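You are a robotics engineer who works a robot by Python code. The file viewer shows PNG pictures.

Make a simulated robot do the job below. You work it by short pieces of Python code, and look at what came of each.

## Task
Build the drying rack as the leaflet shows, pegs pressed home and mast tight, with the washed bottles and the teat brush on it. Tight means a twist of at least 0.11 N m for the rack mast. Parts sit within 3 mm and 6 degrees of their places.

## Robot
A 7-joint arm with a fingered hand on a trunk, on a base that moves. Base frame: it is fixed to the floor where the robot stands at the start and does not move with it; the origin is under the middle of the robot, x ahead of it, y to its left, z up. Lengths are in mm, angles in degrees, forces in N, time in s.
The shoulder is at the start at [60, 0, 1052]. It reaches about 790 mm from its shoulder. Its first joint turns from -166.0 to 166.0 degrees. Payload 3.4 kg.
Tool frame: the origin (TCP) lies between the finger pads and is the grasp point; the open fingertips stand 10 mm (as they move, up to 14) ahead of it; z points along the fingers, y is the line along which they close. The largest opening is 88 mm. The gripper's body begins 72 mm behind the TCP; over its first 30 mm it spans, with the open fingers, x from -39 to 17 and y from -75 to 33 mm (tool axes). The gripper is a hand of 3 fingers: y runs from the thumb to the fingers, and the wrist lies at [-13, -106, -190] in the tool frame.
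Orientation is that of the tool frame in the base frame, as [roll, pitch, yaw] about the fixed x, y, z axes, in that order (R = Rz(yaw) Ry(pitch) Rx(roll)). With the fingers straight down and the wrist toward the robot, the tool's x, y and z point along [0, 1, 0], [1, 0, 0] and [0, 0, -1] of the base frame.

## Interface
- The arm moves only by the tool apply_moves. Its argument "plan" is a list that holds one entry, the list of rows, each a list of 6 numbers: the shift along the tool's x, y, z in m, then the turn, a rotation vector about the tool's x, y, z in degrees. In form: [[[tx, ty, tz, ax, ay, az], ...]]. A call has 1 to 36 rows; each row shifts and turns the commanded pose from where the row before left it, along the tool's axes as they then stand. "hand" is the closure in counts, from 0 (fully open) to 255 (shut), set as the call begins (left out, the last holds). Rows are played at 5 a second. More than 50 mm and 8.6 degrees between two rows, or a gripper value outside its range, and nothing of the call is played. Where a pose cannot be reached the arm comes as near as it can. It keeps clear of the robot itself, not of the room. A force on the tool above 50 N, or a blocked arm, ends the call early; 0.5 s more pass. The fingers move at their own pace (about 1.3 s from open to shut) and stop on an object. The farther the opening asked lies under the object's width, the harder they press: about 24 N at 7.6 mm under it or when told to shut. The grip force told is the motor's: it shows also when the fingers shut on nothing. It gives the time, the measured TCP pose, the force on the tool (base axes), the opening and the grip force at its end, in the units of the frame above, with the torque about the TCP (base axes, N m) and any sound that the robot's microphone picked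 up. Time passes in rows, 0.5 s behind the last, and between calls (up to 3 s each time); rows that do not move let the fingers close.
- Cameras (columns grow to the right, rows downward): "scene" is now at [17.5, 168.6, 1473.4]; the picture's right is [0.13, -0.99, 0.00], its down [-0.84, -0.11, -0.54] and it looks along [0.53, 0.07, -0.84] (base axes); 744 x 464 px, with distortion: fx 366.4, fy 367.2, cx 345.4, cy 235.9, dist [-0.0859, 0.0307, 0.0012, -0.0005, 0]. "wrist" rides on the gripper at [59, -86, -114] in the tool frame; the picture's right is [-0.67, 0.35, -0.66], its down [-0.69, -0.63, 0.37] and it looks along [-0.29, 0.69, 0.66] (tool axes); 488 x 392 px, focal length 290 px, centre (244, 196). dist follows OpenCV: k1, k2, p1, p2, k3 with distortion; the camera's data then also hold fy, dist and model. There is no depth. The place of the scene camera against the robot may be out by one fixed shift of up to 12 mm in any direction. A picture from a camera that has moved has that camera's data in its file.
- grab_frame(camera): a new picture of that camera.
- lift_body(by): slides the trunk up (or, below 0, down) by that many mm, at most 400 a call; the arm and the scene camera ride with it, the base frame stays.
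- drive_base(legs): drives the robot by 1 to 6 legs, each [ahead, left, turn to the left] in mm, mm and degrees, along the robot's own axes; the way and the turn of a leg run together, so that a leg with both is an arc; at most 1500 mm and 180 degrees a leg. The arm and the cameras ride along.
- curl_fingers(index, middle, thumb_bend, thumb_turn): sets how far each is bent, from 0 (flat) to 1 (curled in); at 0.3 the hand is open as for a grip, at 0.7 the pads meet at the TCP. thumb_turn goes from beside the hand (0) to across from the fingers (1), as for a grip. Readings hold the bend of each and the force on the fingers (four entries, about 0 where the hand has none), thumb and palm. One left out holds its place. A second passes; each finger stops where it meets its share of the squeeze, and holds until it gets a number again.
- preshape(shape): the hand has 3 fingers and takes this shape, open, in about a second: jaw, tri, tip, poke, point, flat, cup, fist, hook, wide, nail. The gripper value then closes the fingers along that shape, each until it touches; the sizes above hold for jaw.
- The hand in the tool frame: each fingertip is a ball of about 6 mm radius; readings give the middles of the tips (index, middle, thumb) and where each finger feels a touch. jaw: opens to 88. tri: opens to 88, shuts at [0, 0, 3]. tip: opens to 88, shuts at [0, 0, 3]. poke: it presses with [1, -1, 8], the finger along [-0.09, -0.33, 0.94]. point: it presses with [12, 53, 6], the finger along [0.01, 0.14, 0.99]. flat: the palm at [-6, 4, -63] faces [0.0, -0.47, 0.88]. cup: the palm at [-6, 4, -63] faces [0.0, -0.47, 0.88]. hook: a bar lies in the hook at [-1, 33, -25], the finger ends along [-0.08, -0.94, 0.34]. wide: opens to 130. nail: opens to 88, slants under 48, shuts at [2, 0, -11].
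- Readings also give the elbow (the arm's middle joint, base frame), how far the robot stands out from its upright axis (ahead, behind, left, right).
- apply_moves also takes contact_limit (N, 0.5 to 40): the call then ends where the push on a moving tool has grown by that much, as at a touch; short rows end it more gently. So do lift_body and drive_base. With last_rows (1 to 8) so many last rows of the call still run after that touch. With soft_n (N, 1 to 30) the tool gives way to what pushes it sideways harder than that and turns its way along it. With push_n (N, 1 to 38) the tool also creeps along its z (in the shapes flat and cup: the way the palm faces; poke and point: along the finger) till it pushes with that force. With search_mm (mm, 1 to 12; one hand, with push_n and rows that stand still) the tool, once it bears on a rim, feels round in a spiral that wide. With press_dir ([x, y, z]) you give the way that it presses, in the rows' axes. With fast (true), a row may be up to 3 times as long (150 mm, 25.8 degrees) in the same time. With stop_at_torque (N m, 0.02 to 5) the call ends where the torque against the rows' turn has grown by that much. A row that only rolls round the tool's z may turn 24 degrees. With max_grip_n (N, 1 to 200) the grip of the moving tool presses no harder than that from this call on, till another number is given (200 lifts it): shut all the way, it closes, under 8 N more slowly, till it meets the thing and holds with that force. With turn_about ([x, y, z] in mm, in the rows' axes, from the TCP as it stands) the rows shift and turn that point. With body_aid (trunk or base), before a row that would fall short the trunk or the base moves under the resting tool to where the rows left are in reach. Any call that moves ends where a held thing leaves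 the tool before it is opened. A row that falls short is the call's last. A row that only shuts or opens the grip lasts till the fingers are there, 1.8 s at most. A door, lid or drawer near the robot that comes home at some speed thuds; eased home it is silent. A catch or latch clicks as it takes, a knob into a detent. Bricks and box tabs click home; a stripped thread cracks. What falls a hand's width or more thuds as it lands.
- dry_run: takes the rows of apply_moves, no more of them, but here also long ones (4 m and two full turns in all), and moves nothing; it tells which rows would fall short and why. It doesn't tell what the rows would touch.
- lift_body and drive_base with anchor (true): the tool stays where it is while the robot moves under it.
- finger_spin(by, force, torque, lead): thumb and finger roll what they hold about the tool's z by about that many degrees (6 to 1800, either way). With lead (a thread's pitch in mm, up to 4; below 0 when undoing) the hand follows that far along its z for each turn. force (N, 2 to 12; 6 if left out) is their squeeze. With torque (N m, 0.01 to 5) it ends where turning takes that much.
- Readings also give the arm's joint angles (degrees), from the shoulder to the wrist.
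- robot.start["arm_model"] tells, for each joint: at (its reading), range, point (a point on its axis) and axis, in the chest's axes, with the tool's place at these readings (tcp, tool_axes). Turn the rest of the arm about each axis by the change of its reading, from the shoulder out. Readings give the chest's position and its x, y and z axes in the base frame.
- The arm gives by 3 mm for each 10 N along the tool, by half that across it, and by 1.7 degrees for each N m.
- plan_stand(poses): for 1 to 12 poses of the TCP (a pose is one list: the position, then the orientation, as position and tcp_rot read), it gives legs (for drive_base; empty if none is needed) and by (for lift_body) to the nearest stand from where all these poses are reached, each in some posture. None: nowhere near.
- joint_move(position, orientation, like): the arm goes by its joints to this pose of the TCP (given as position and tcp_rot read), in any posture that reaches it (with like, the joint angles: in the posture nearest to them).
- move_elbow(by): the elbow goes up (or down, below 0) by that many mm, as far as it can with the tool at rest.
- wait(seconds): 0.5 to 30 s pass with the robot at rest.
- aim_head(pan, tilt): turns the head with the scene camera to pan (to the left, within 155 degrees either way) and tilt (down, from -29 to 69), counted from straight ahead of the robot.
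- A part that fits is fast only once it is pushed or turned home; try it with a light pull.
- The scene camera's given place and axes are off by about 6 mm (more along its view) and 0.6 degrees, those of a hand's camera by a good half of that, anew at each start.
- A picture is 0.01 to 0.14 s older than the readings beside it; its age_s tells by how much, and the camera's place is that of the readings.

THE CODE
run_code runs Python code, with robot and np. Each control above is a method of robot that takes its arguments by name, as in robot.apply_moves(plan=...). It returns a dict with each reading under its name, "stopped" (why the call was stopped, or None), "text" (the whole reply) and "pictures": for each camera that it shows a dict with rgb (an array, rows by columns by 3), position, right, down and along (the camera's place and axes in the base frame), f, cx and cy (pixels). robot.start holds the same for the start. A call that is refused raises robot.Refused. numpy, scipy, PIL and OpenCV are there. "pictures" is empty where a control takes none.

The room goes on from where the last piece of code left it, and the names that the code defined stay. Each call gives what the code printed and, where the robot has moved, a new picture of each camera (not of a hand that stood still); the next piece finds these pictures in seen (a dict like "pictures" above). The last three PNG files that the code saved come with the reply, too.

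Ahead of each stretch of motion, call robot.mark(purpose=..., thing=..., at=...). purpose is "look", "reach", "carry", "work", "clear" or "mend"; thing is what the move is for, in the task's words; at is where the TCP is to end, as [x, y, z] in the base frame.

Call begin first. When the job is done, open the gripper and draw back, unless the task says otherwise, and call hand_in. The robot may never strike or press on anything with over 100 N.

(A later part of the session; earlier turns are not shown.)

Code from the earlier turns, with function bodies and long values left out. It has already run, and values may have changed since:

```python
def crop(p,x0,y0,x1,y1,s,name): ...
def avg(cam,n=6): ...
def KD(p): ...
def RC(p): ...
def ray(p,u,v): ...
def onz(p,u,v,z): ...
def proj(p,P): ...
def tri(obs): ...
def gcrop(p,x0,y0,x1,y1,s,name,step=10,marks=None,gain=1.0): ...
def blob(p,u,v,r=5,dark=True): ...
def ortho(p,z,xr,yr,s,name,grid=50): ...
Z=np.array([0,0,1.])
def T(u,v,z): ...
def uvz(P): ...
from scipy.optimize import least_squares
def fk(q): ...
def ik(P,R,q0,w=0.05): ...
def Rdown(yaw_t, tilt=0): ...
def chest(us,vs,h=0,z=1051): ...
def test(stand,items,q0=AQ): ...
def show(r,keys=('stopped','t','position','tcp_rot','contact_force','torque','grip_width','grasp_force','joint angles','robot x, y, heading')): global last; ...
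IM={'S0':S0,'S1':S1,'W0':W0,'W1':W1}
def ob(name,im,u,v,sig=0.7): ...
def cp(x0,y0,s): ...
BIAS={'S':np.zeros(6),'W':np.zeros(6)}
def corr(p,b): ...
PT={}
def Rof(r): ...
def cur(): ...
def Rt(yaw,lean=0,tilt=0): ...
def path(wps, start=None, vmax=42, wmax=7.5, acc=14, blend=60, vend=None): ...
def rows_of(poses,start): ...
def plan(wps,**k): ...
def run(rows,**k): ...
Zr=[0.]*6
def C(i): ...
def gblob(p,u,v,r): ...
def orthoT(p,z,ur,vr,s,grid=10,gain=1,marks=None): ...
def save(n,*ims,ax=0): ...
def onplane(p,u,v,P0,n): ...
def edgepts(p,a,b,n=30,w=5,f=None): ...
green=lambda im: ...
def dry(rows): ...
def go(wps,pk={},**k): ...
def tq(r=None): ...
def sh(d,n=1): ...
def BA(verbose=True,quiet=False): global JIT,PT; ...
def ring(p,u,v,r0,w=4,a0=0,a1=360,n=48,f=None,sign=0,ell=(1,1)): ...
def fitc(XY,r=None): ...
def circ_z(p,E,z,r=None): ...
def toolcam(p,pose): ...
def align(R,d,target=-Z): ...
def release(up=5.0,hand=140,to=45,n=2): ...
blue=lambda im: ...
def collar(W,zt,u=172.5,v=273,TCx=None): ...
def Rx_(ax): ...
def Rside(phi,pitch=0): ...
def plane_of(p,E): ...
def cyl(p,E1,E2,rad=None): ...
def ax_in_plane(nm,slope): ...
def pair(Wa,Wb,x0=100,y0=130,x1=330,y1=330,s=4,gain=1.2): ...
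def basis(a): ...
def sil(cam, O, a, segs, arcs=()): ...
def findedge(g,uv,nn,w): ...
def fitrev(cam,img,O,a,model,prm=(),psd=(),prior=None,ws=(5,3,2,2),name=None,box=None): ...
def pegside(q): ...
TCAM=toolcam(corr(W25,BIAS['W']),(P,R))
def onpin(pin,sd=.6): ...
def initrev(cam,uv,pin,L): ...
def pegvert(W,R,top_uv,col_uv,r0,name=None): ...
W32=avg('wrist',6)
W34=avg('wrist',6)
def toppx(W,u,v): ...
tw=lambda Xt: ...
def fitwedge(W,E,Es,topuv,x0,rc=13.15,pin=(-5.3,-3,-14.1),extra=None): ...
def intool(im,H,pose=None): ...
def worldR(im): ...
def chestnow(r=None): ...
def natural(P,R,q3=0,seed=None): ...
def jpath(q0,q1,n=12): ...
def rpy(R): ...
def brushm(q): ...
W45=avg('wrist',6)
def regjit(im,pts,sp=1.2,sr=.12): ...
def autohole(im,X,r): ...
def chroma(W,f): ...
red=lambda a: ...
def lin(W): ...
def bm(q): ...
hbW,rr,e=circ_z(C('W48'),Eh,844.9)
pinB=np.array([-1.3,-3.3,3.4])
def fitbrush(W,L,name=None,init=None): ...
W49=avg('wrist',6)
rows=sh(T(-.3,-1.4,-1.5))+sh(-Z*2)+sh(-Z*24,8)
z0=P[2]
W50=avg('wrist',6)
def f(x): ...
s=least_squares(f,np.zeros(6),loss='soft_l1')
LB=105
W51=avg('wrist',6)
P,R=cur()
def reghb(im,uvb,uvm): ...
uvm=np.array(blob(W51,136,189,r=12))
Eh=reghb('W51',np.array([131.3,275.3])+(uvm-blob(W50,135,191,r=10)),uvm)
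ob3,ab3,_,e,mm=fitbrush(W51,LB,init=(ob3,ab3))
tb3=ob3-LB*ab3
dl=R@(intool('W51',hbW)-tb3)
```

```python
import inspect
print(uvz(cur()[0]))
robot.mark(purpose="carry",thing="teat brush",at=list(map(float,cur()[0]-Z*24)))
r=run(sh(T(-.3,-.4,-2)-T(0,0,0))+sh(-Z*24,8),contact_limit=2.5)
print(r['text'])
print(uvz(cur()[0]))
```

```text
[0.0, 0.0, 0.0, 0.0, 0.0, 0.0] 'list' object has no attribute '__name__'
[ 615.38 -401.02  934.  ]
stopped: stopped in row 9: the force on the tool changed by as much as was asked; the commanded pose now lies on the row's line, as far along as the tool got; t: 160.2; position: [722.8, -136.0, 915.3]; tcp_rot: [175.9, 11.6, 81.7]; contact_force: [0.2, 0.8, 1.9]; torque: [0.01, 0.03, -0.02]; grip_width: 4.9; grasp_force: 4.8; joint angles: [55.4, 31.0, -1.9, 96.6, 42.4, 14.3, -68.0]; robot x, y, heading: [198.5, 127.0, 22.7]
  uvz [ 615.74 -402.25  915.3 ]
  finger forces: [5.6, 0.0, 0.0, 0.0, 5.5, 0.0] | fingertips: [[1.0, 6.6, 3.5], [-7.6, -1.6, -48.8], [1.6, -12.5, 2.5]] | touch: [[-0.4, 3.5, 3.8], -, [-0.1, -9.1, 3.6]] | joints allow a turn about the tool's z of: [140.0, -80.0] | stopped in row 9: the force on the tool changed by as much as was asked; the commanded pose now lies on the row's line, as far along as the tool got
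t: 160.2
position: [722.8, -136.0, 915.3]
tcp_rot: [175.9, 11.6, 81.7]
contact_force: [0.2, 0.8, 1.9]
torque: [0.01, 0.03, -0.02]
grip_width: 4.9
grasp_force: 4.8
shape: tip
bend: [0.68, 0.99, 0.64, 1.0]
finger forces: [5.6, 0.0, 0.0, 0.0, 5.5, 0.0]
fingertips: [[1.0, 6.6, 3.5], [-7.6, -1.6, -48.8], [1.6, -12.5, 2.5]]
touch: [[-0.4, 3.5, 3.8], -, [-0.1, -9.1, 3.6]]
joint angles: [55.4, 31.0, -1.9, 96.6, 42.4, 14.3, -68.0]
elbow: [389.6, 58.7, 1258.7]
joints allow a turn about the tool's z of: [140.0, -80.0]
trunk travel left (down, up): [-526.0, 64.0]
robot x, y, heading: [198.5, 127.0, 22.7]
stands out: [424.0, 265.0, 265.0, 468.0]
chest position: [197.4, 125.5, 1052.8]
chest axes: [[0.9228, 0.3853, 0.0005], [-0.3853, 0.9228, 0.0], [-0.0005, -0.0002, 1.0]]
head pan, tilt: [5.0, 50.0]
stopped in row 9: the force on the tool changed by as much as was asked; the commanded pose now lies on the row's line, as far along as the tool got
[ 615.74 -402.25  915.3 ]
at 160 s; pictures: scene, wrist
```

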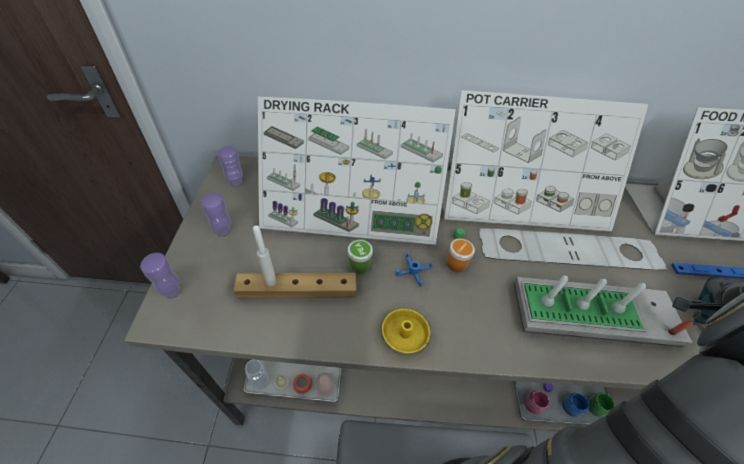

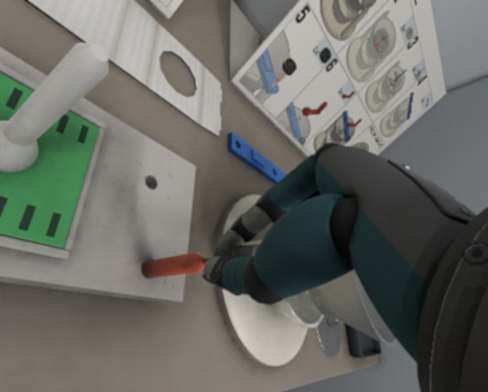

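```python
P,R=cur()
pd=list(map(float,R.T@(-Z)))
r=run([Zr]*4,push_n=4,press_dir=pd)
show(r); print(uvz(cur()[0]))
W52=avg('wrist',5)
gcrop(W52,110,200,270,330,6,'a.png',gain=1.3)
```

```text
stopped: None; t: 161.2; position: [722.3, -136.3, 914.9]; tcp_rot: [175.9, 11.7, 81.7]; contact_force: [0.0, 0.4, 4.0]; torque: [-0.04, 0.02, 0.0]; grip_width: 4.7; grasp_force: 5.0; joint angles: [55.7, 31.0, -1.6, 96.7, 42.5, 14.1, -68.3]; robot x, y, heading: [198.5, 127.0, 22.7]
  uvz [ 615.16 -402.34  914.9 ]
  mean force: [-0.05, 0.32, 2.74] | finger forces: [6.1, 0.0, 0.0, 0.0, 5.7, 0.0] | fingertips: [[1.0, 6.6, 3.5], [-7.6, -1.6, -48.8], [0.5, -13.2, 1.7]] | touch: [[-0.8, 2.6, 3.7], -, [0.0, -9.5, 3.1]] | joints allow a turn about the tool's z of: [140.0, -80.0]
stopped: None; t: 161.2; position: [722.3, -136.3, 914.9]; tcp_rot: [175.9, 11.7, 81.7]; contact_force: [0.0, 0.4, 4.0]; torque: [-0.04, 0.02, 0.0]; grip_width: 4.7; grasp_force: 5.0; joint angles: [55.7, 31.0, -1.6, 96.7, 42.5, 14.1, -68.3]; robot x, y, heading: [198.5, 127.0, 22.7]
  uvz [ 615.16 -402.34  914.9 ]
[ 615.16 -402.34  914.9 ]
at 161 s; pictures: scene, wrist, a.png
```

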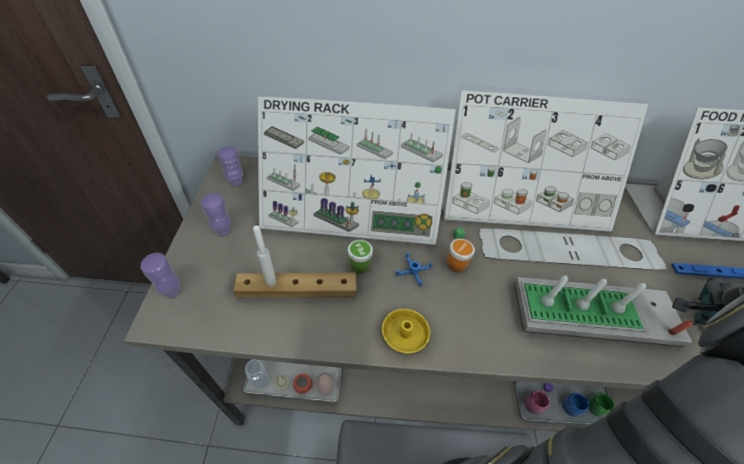

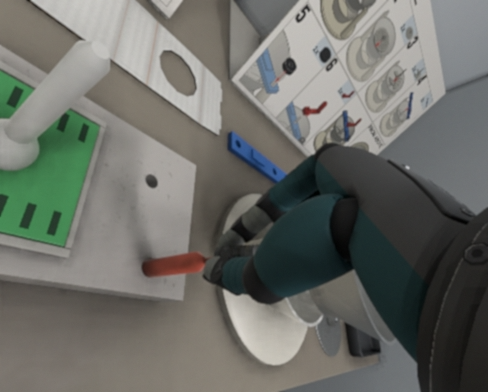

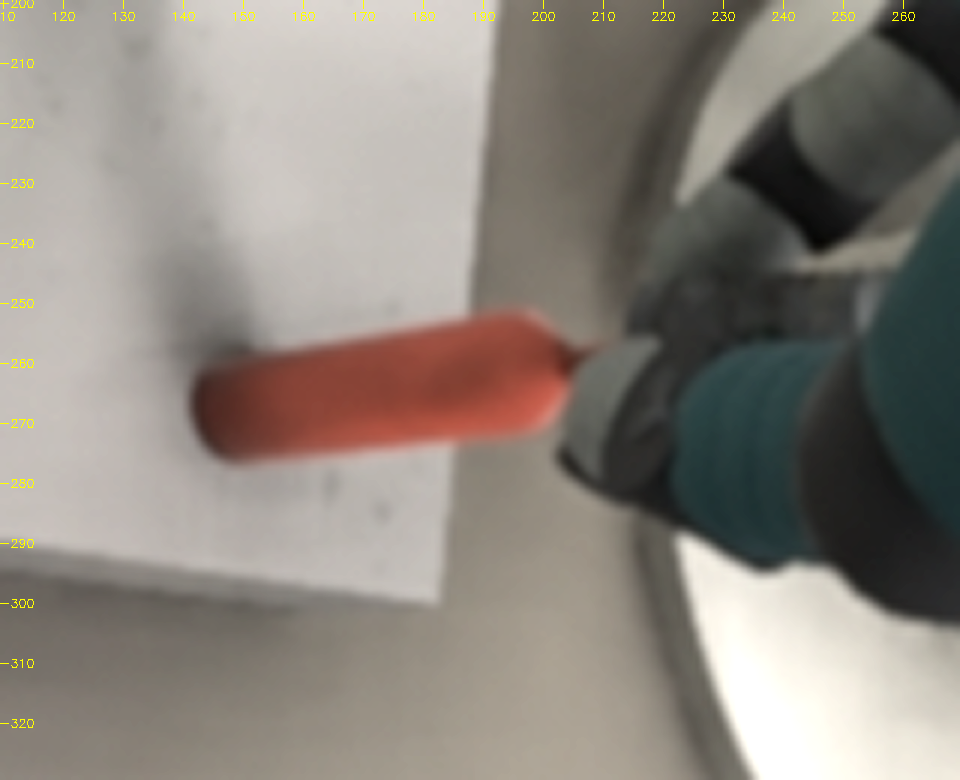

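```python
ims=[]
for n in ['W32','W34','W36','W44','W45']:
    W=globals()[n]
    a=proj(W,T(662,398,1015)); b=proj(W,T(662,398,846)); c=proj(W,T(662,398,950))
    print(n,np.round(a,1),np.round(c,1),np.round(b,1),uvz(np.array(W['position'])), W.keys())
from PIL import Image
im=np.vstack([np.hstack([np.clip(globals()[n]['rgb'],0,255) for n in ['W32','W34']]),np.hstack([np.clip(globals()[n]['rgb'],0,255) for n in ['W44','W45']])]).astype(np.uint8)
Image.fromarray(im).resize((1464,1176),Image.LANCZOS).save('a.png')
print(PT.keys()); print(IM.keys())
import dis
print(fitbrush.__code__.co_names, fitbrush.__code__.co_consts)
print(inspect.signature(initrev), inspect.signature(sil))
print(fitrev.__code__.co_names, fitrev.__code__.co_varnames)
```

```text
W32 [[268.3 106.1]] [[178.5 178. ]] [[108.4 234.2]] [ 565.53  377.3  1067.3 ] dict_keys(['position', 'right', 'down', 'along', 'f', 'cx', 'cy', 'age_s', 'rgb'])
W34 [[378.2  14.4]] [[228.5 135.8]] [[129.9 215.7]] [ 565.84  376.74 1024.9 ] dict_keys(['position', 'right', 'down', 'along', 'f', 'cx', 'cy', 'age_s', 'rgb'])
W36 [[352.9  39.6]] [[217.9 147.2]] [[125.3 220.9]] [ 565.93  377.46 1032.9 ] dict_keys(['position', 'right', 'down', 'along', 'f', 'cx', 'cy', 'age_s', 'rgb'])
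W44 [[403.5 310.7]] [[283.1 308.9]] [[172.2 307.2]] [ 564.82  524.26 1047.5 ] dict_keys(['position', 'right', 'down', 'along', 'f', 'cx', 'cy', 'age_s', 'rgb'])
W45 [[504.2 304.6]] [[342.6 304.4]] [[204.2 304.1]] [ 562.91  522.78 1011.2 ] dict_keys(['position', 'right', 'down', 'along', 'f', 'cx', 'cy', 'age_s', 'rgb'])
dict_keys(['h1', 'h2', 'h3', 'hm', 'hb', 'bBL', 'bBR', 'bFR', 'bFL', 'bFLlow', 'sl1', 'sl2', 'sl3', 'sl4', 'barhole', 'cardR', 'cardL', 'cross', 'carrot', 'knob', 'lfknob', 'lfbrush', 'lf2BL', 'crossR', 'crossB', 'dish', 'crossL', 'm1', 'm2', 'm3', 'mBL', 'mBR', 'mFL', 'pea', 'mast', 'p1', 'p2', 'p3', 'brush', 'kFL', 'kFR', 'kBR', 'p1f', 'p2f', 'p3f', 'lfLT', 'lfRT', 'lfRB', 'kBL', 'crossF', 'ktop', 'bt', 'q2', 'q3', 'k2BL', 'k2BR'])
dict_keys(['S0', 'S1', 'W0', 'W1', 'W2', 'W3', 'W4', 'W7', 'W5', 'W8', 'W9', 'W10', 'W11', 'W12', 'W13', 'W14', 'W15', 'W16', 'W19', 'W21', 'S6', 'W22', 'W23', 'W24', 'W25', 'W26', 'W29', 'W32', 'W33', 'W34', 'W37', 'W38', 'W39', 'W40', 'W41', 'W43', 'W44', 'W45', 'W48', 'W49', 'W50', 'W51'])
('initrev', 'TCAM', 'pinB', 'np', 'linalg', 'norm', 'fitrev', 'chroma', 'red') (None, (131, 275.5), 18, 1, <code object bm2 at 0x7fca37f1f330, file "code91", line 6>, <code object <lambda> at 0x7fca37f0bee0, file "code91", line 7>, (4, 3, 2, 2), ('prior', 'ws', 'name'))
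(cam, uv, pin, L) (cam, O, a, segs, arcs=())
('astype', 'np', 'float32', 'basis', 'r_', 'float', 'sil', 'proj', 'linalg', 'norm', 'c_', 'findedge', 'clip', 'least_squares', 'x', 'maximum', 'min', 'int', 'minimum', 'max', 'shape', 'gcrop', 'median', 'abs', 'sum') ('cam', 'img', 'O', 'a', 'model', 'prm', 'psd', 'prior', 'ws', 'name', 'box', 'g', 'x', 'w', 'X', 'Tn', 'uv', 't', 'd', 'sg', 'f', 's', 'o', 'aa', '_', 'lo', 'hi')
at 161 s; pictures: a.png
```

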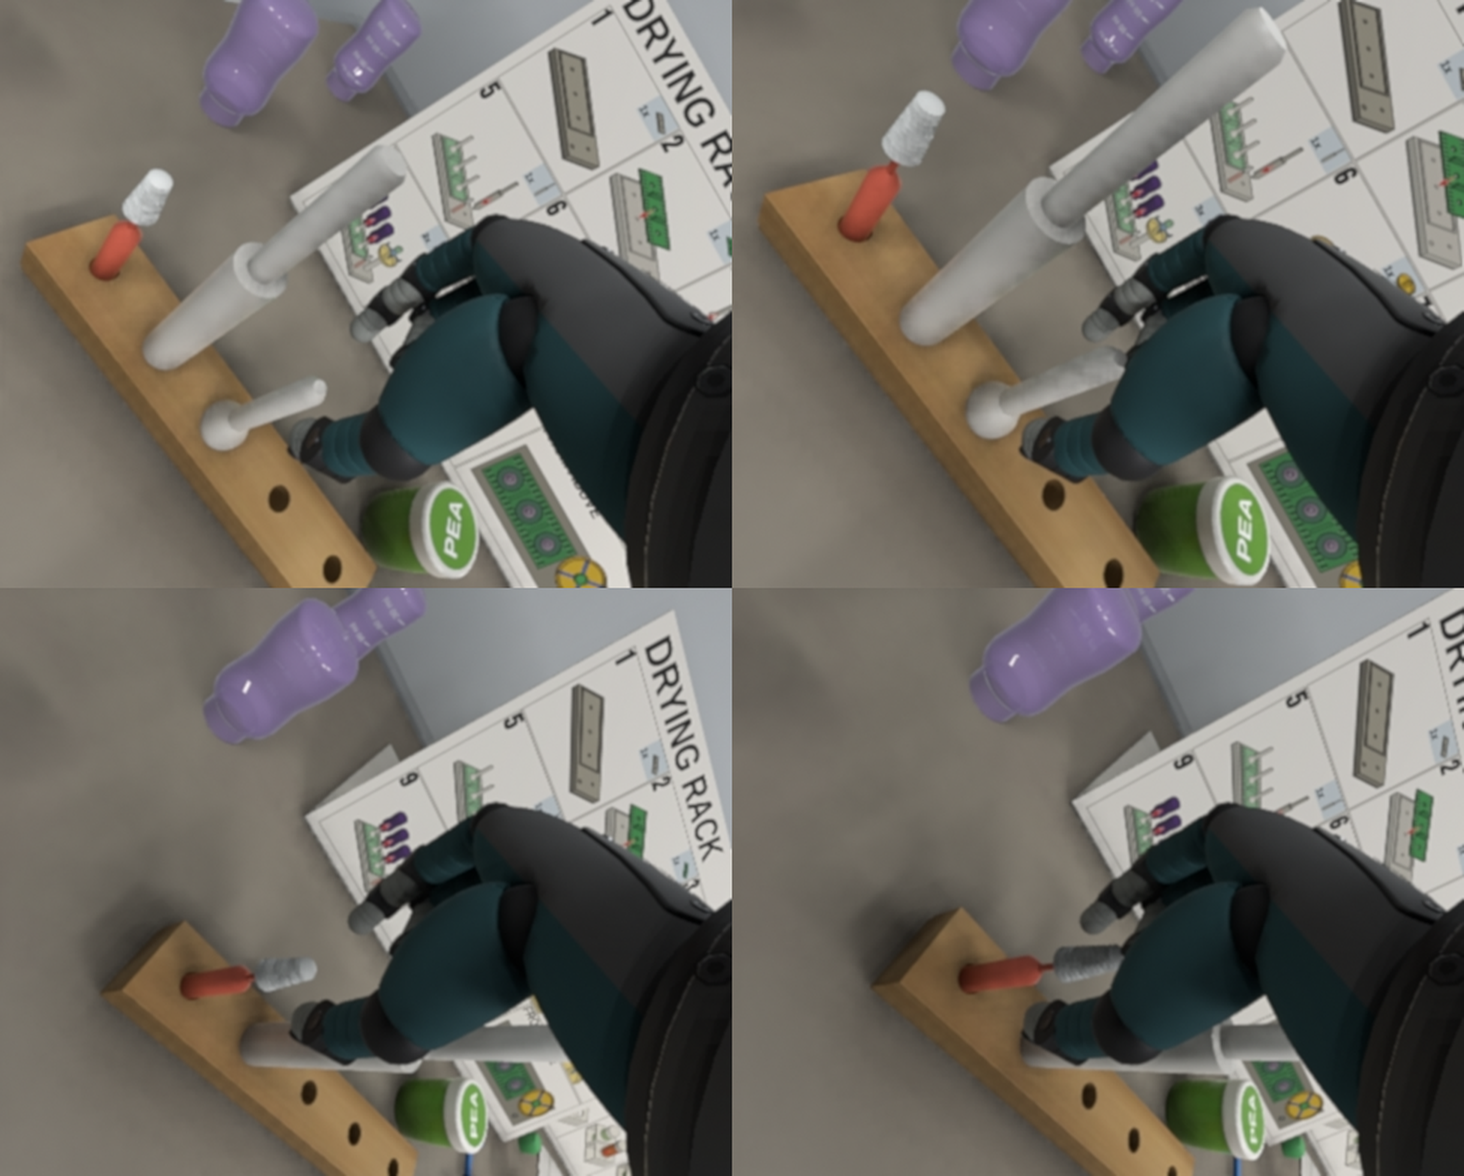

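```python
def mk(W,pts): return [tuple(proj(C(W),T(*p))[0]) for p in pts]
gcrop(W34,100,0,400,250,4,'a.png',gain=1.15)
gcrop(W32,80,60,380,270,4,'b.png',gain=1.15)
print(proj(C('W34'),T(662,398,1015)) if 'W34' in IM else None)
print(proj(C('W32'),T(662,398,1015)))
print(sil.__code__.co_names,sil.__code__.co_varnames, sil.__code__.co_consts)
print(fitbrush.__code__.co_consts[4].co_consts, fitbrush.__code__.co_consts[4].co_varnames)
```

```text
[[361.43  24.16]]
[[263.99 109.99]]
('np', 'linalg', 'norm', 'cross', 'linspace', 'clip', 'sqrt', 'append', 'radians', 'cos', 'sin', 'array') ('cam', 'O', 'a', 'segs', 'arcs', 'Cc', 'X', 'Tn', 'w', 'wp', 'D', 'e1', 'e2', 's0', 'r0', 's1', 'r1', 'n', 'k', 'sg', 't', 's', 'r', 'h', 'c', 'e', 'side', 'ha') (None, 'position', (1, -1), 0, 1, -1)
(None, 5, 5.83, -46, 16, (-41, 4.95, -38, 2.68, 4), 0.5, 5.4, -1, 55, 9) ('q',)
at 161 s; pictures: a.png, b.png
```

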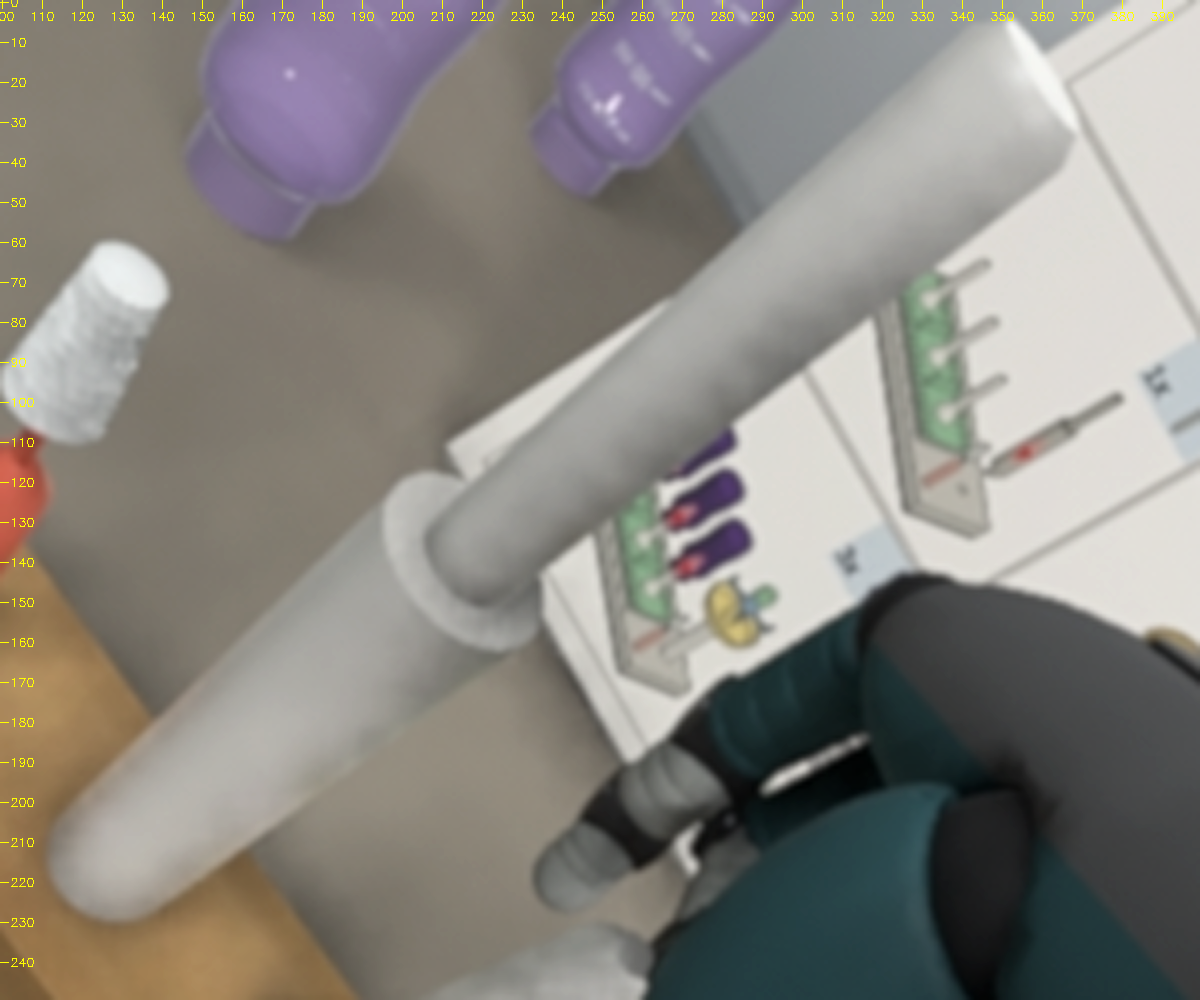

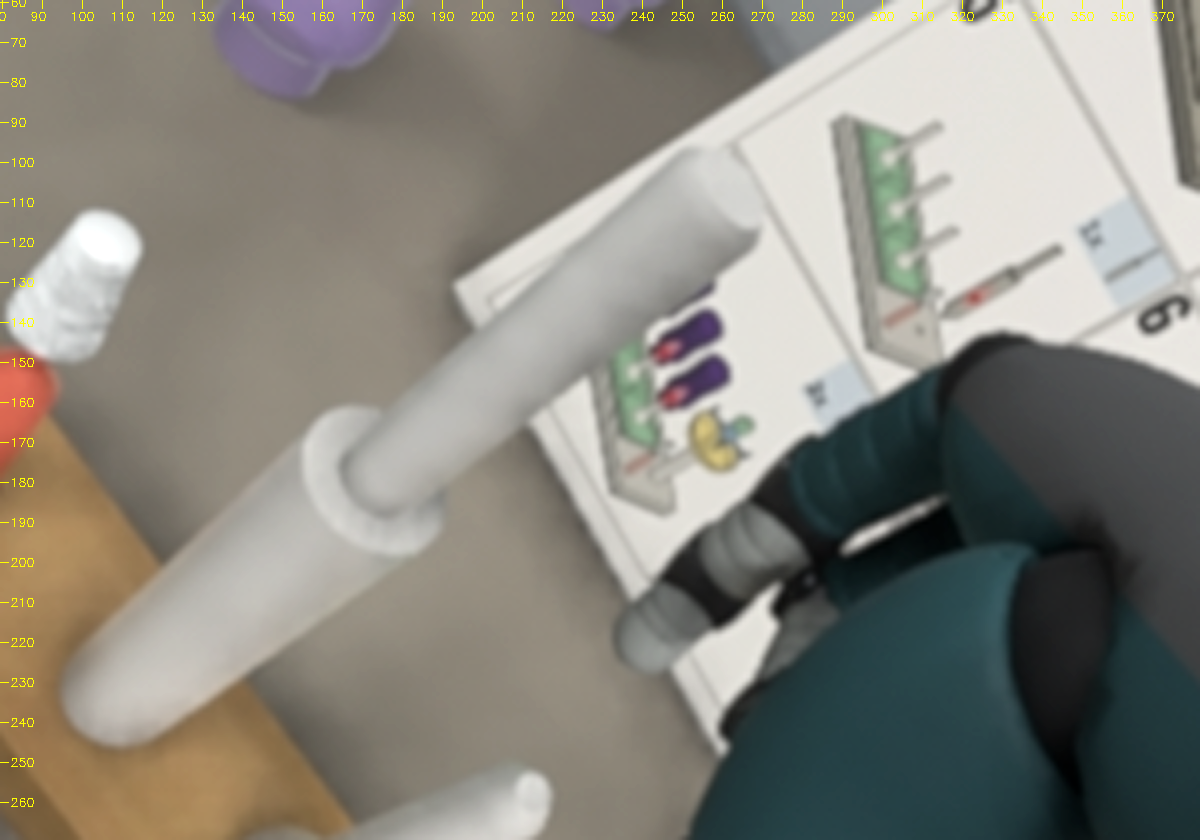

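```python
c32,c34,c44,c45=C('W32'),C('W34'),C('W44'),C('W45')
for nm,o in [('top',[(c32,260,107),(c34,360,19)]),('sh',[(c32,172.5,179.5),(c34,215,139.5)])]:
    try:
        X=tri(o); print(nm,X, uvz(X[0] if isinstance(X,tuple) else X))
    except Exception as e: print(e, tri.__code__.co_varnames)
print(uvz(onz(c32,109,232,846)),uvz(onz(c34,127,215,846)))
print(uvz(onz(c32,260,107,1015)),uvz(onz(c34,360,19,1015)))
print(uvz(onz(c32,172.5,179.5,946)),uvz(onz(c34,215,139.5,946)))
gcrop(W45,180,260,400,350,6,'a.png',gain=1.3,marks=[tuple(proj(c45,T(662,398,z))[0]) for z in (846,946)])
for yaw in [0,20,44,60]:
    print(yaw, natural(T(662,398,1000),Rt(yaw)))
for yaw in [0,-20,-48,-70]:
    print(yaw, natural(T(677,-393,1000),Rt(yaw)))
print(rpy(Rt(0)),rpy(Rt(-48)), cur()[1])
```

```text
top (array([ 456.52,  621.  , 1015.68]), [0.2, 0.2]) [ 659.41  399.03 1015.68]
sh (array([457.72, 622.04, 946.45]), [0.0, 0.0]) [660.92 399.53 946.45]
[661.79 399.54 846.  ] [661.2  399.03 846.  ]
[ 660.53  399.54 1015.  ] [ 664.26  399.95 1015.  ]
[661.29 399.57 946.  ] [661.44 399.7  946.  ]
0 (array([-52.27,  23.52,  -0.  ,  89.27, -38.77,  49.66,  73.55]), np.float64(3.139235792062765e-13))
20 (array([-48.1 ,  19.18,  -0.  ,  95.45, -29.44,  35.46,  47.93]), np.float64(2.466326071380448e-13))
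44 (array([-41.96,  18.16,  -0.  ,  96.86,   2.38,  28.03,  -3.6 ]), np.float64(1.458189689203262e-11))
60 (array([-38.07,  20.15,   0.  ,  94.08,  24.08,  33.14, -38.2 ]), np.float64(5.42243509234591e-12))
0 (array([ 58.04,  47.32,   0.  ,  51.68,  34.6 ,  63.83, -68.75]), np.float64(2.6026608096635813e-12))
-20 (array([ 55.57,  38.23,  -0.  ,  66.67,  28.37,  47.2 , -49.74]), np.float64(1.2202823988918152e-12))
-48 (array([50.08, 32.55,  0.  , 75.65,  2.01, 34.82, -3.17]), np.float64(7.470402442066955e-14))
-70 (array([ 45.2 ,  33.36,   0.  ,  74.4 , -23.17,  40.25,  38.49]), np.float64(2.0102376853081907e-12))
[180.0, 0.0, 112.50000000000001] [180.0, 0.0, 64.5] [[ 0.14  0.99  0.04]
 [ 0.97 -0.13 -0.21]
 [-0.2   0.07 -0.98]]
at 161 s; pictures: a.png
```

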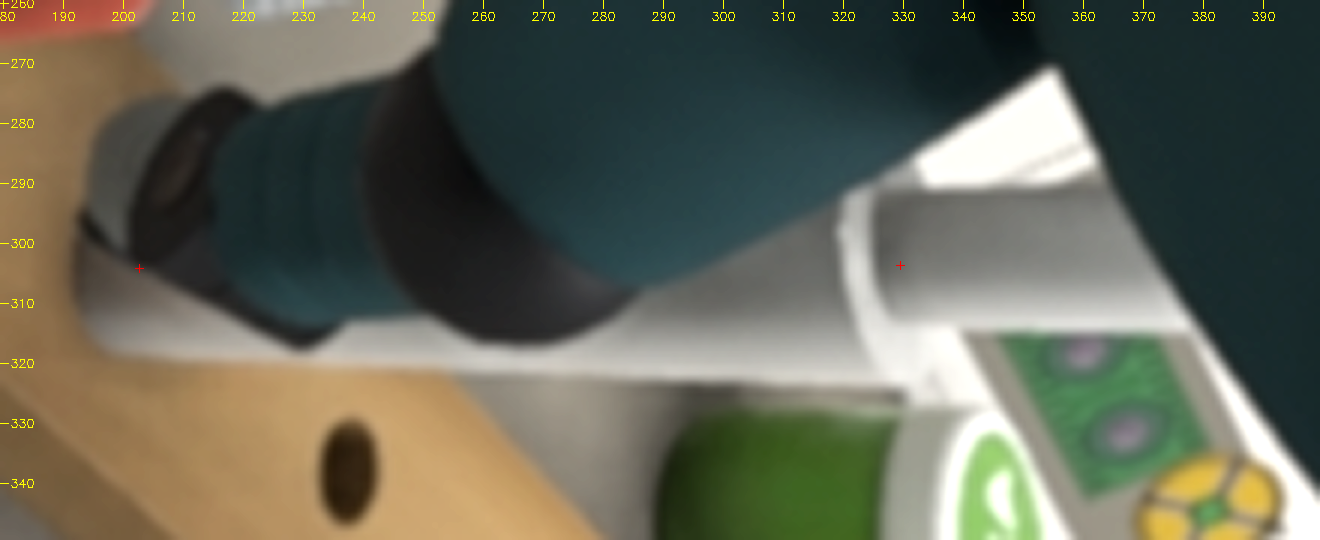

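```python
P,R=cur()
robot.mark(purpose="clear",thing="teat brush",at=list(map(float,P+Z*45)))
r=run([Zr]*2,hand=140,max_grip_n=200)
show(r)
Rm=Rt(40)
AIM=np.array([-1.8,-0.7,2.7])
mastA=T(661.2,399.5,0)
def tcp_for(X,R): return X-R@AIM
Pg=tcp_for(T(661.2,399.5,994),Rm)
print(uvz(Pg))
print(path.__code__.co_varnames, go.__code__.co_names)
wps=[(P+Z*55,R),(T(720,-230,1020),Rt(-28)),(T(765,40,1045),Rt(0)),(T(715,290,1052),Rt(30)),(Pg+Z*48,Rm)]
rows=plan(wps); print(len(rows)); print(dry(rows))
```

```text
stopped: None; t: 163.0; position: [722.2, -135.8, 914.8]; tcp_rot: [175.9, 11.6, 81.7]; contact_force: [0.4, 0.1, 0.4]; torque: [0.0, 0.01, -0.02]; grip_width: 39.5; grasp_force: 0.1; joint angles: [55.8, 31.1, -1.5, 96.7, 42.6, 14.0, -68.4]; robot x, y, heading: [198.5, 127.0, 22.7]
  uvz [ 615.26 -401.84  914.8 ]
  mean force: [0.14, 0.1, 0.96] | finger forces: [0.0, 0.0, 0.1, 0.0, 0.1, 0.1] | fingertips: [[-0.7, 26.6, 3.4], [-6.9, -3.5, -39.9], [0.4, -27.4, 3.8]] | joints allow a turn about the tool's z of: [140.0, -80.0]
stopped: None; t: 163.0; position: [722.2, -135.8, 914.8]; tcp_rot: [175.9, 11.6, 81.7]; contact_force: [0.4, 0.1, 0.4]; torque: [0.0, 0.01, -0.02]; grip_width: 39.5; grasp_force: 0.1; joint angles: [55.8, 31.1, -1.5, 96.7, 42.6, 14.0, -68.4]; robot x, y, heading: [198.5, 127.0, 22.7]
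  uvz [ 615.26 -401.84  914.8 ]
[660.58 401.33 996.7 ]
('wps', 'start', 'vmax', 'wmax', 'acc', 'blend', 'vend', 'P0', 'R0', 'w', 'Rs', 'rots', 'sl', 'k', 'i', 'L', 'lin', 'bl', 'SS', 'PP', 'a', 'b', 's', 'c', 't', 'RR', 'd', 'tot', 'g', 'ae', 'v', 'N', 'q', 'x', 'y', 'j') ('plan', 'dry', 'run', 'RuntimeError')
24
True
at 163 s; pictures: scene, wrist
```

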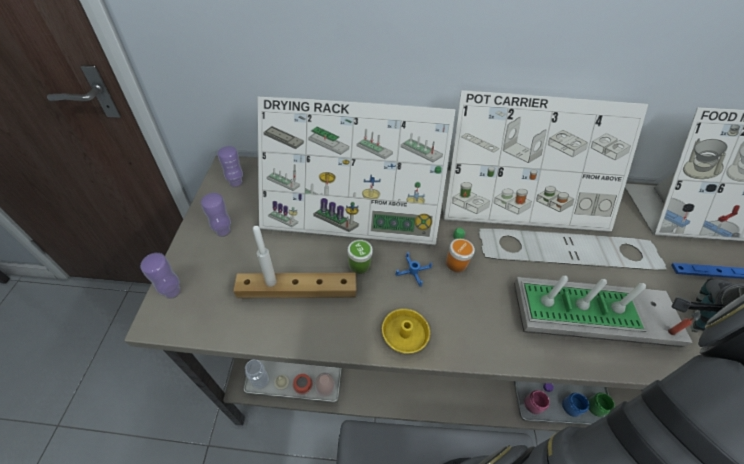

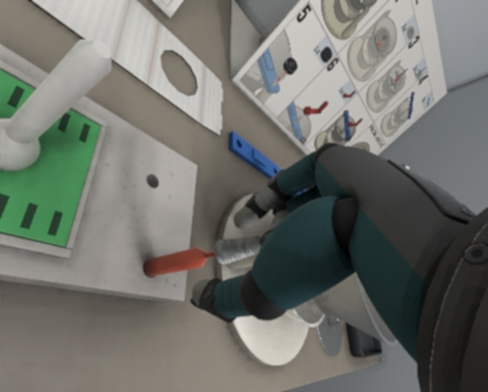

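```python
robot.mark(purpose="reach",thing="rack mast",at=list(map(float,Pg)))
wps[-1]=(Pg+Z*42,Rm)
r=go(wps)
show(r)
W53=avg('wrist',6); S11=avg('scene',3)
IM['W53']=W53
print(proj(C(W53),T(661.2,399.5,1016)),proj(C(W53),T(661.2,399.5,946)),proj(C(W53),T(661.2,399.5,846)))
gcrop(W53,100,150,300,330,5,'a.png',gain=1.2,marks=[tuple(proj(C(W53),T(661.2,399.5,z))[0]) for z in (846,946,1016)])
```

```text
stopped: None; t: 169.2; position: [455.4, 623.9, 1035.0]; tcp_rot: [-179.9, 0.2, 152.5]; contact_force: [0.5, -0.2, -0.2]; torque: [0.03, 0.03, -0.01]; grip_width: 39.5; grasp_force: 0.2; joint angles: [-32.5, 16.6, 13.1, 92.5, -11.1, 34.9, 11.0]; robot x, y, heading: [198.5, 127.0, 22.7]
  uvz [ 659.49  402.13 1035.  ]
  finger forces: [0.0, 0.1, 0.0, 0.0, 0.0, 0.1] | fingertips: [[-0.7, 26.6, 3.4], [-6.9, -3.5, -39.9], [0.4, -27.4, 3.8]] | joints allow a turn about the tool's z of: [100.0, -90.0]
stopped: None; t: 169.2; position: [455.4, 623.9, 1035.0]; tcp_rot: [-179.9, 0.2, 152.5]; contact_force: [0.5, -0.2, -0.2]; torque: [0.03, 0.03, -0.01]; grip_width: 39.5; grasp_force: 0.2; joint angles: [-32.5, 16.6, 13.1, 92.5, -11.1, 34.9, 11.0]; robot x, y, heading: [198.5, 127.0, 22.7]
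  uvz [ 659.49  402.13 1035.  ]
Traceback (most recent call last):
  File "code103", line 7, in <module>
    print(proj(C(W53),T(661.2,399.5,1016)),proj(C(W53),T(661.2,399.5,946)),proj(C(W53),T(661.2,399.5,846)))
               ~^^^^^
  File "code13", line 2, in C
    def C(i): return corr(IM[i],BIAS[i[0]]+(JIT[i] if i in JIT else 0))
                          ~~^^^
TypeError: unhashable type: 'dict'
at 169 s; pictures: scene, wrist
```

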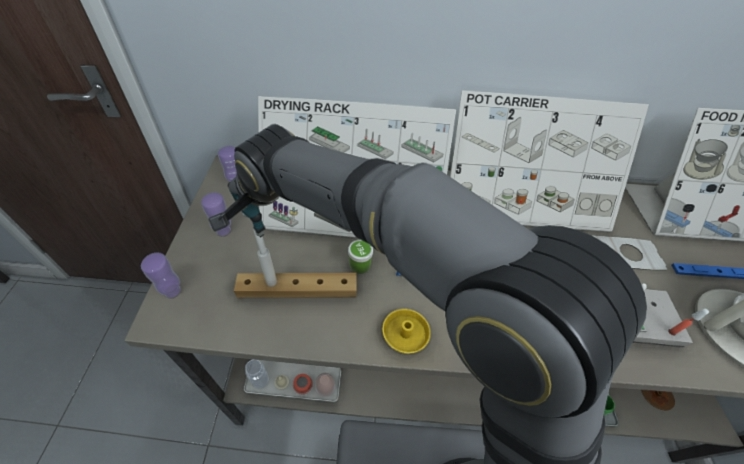

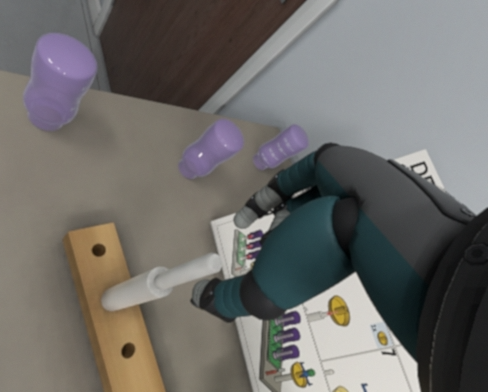

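```python
c=C('W53')
print(proj(c,T(661.2,399.5,1016)),proj(c,T(661.2,399.5,946)),proj(c,T(661.2,399.5,846)))
gcrop(W53,90,220,250,330,7,'a.png',gain=1.2,marks=[tuple(proj(c,T(661.2,399.5,z))[0]) for z in (846,946,1016)])
print(TCAM.keys(), TCAM['position'])
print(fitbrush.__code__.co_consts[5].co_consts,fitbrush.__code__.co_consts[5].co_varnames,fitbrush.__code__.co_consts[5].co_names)
import dis; dis.dis(fitbrush)
```

```text
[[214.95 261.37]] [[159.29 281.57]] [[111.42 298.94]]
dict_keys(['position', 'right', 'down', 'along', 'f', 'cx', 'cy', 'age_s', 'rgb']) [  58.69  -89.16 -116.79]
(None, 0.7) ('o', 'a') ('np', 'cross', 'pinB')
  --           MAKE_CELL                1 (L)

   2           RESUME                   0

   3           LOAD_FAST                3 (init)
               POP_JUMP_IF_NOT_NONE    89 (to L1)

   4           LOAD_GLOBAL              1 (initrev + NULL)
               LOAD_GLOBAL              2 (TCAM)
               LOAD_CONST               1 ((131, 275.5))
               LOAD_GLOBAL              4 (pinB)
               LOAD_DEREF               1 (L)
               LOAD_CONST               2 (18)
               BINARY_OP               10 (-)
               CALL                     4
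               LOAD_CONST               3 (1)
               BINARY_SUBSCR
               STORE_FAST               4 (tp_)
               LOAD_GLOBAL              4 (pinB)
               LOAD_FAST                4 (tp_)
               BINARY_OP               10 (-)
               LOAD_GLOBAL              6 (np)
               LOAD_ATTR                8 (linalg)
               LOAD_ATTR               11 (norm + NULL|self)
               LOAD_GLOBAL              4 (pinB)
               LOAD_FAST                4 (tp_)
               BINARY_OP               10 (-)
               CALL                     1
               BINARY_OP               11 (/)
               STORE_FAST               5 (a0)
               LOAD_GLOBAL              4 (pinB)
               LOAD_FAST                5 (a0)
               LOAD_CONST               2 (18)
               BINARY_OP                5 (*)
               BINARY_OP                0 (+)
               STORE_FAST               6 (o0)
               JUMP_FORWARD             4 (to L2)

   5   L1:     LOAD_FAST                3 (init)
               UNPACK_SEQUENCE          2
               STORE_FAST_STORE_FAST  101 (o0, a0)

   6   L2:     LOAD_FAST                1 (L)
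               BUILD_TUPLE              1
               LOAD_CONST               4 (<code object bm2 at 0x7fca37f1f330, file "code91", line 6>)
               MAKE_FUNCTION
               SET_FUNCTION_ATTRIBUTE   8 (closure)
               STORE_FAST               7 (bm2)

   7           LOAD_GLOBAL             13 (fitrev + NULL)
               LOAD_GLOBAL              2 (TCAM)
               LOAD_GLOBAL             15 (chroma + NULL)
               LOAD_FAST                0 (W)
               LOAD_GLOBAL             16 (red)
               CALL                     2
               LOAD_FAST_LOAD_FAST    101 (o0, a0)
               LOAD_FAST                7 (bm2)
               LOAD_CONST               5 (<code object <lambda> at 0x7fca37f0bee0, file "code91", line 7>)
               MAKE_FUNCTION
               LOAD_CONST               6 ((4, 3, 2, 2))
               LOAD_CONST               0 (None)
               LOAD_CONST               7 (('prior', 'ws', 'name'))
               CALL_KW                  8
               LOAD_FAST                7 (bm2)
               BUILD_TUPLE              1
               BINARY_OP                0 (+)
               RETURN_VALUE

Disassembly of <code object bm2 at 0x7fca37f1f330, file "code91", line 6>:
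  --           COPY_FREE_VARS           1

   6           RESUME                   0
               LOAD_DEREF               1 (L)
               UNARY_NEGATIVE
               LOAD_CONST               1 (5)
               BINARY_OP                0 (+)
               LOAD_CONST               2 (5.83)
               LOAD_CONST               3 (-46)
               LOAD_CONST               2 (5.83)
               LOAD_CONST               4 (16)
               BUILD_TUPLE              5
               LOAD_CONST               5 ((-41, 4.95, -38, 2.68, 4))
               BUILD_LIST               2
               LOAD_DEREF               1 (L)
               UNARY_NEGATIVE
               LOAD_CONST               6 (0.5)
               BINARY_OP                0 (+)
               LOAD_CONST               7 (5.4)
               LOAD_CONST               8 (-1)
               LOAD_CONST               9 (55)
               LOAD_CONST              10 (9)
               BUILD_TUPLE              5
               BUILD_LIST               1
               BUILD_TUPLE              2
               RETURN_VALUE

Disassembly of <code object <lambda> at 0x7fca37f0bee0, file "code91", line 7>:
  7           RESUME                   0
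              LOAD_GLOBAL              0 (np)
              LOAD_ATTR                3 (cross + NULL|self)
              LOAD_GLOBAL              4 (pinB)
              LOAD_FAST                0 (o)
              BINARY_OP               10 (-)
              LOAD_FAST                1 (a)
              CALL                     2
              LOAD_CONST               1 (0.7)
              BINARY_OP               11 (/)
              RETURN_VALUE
at 169 s; pictures: a.png
```

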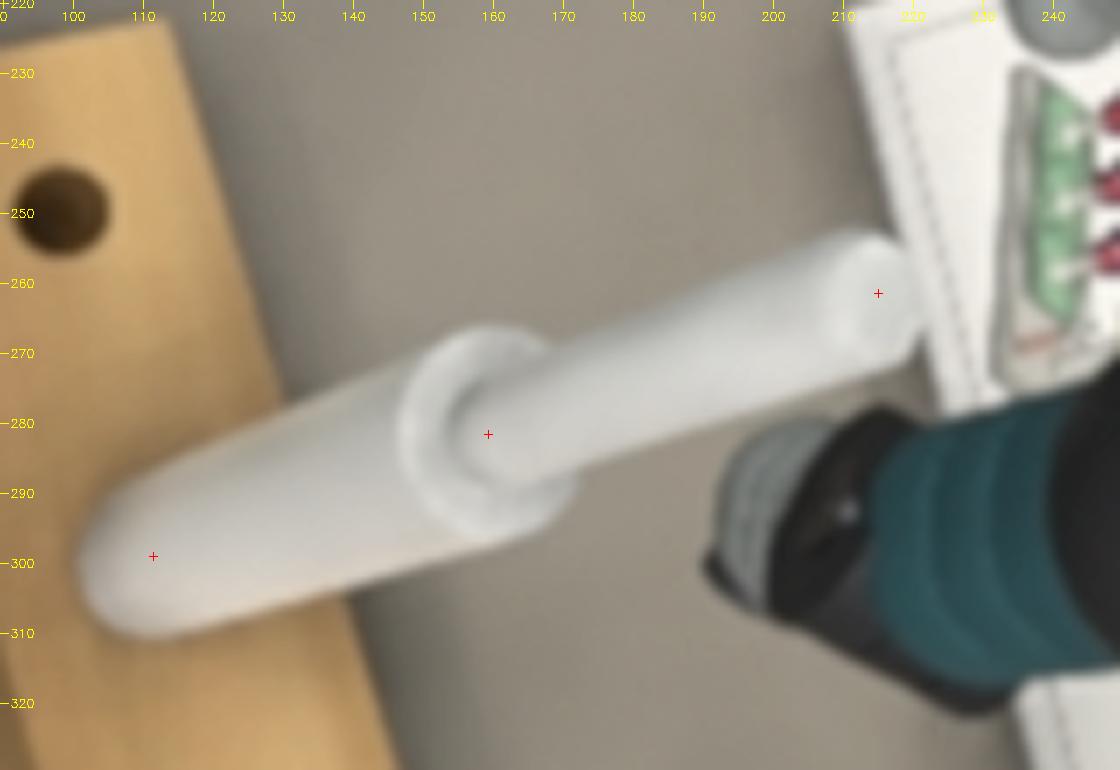

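```python
P,R=cur()
for (u,v,z) in [(214.7,262,1016),(159.8,281.5,946),(111.3,298.8,846)]:
    X=onz(c,u,v,z); print(uvz(X), onz(TCAM,u,v,P[2]-z), R.T@(X-P))
Xt=onz(TCAM,214.7,262,P[2]-1016)
d=np.array([Xt[0]-AIM[0],Xt[1]-AIM[1],Xt[2]+18])
print(d)
rows=[list(np.r_[d[:2]*0.5,d[2]*0.3]/1000)+[0,0,0],list(np.r_[d[:2]*0.5,d[2]*0.35]/1000)+[0,0,0],list(np.r_[0,0,d[2]*0.25]/1000)+[0,0,0],list(np.r_[0,0,d[2]*0.1]/1000)+[0,0,0]]
r=run(rows,hand=160)
show(r)
W54=avg('wrist',6); IM['W54']=W54
c=C('W54')
gcrop(W54,100,200,300,330,6,'a.png',gain=1.2,marks=[tuple(proj(TCAM,np.array([AIM[0],AIM[1],z]))[0]) for z in (-18,2.7,52,152)])
```

```text
[ 660.9   399.19 1016.  ] [-4.61 -2.09 19.  ] [-3.1  -0.78 19.01]
[661.61 399.45 946.  ] [-4.76 -0.86 89.  ] [-3.11  0.05 89.01]
[661.11 399.66 846.  ] [ -4.02  -0.5  189.  ] [ -2.28  -0.02 189.01]
[-2.81 -1.39 37.  ]
stopped: None; t: 170.5; position: [456.8, 621.4, 998.9]; tcp_rot: [-179.9, 0.2, 152.5]; contact_force: [-0.4, 0.1, -0.4]; torque: [0.02, -0.01, -0.02]; grip_width: 33.6; grasp_force: 0.1; joint angles: [-32.7, 18.4, 12.2, 97.0, -12.5, 28.7, 12.2]; robot x, y, heading: [198.5, 127.0, 22.7]
  uvz [659.83 399.29 998.9 ]
  finger forces: [0.1, 0.0, 0.0, 0.0, 0.0, 0.0] | fingertips: [[-0.1, 22.0, 3.2], [-7.3, -2.8, -38.9], [0.2, -23.8, 2.3]] | joints allow a turn about the tool's z of: [110.0, -100.0]
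stopped: None; t: 170.5; position: [456.8, 621.4, 998.9]; tcp_rot: [-179.9, 0.2, 152.5]; contact_force: [-0.4, 0.1, -0.4]; torque: [0.02, -0.01, -0.02]; grip_width: 33.6; grasp_force: 0.1; joint angles: [-32.7, 18.4, 12.2, 97.0, -12.5, 28.7, 12.2]; robot x, y, heading: [198.5, 127.0, 22.7]
  uvz [659.83 399.29 998.9 ]
at 170 s; pictures: scene, wrist, a.png
```

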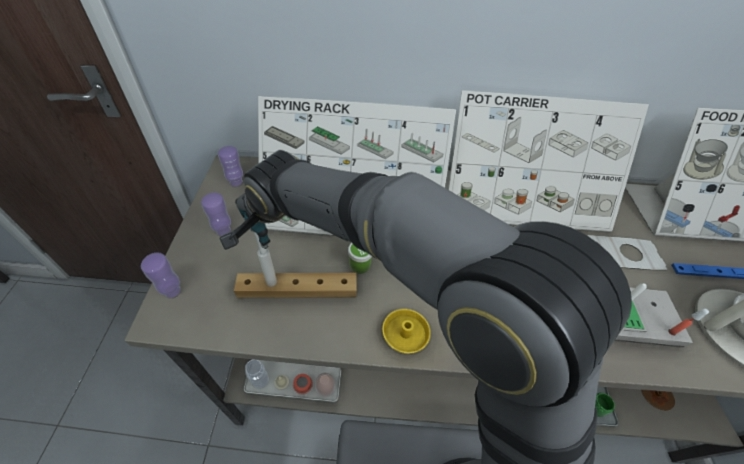

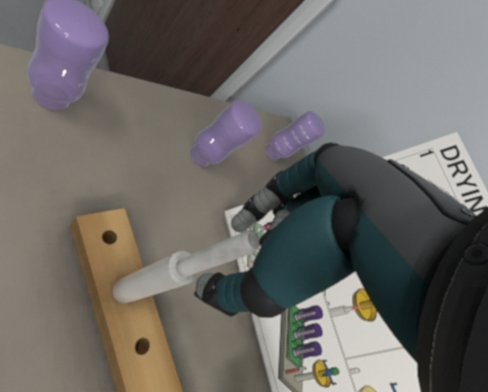

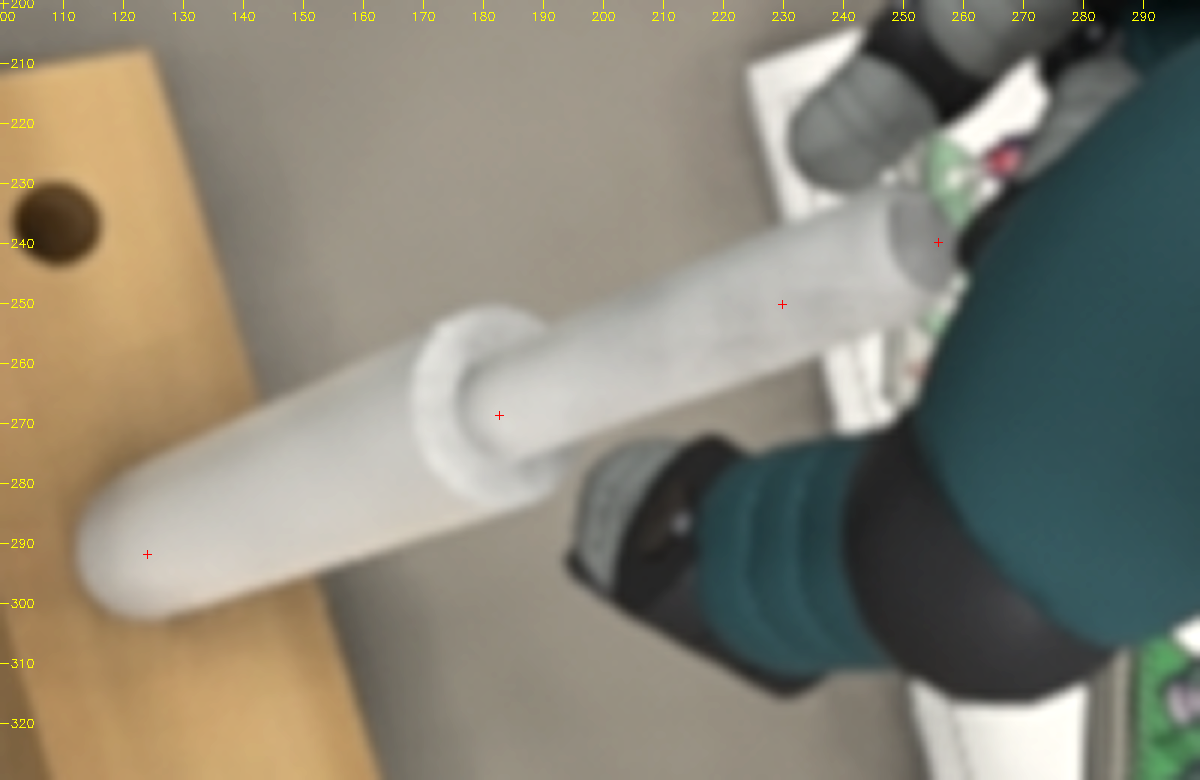

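```python
P,R=cur()
for (u,v,z) in [(253.3,239.7,1016),(181.8,267.2,946),(123.3,290.5,846)]:
    X=onz(c,u,v,z); print(uvz(X), onz(TCAM,u,v,P[2]-z), R.T@(X-P))
gcrop(W54,210,210,290,280,14,'a.png',gain=1.2,step=5,marks=[tuple(proj(TCAM,np.array([AIM[0]+6*np.cos(t),AIM[1]+6*np.sin(t),z]))[0]) for z in (-15,2.7) for t in np.linspace(0,6.28,16)])
OBS_=None
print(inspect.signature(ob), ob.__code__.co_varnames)
```

```text
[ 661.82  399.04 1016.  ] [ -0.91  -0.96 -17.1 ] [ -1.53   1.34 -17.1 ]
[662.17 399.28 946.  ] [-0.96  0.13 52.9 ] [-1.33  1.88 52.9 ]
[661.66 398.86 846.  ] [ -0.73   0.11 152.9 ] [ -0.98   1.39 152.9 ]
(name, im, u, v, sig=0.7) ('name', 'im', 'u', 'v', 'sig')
at 170 s; pictures: a.png
```

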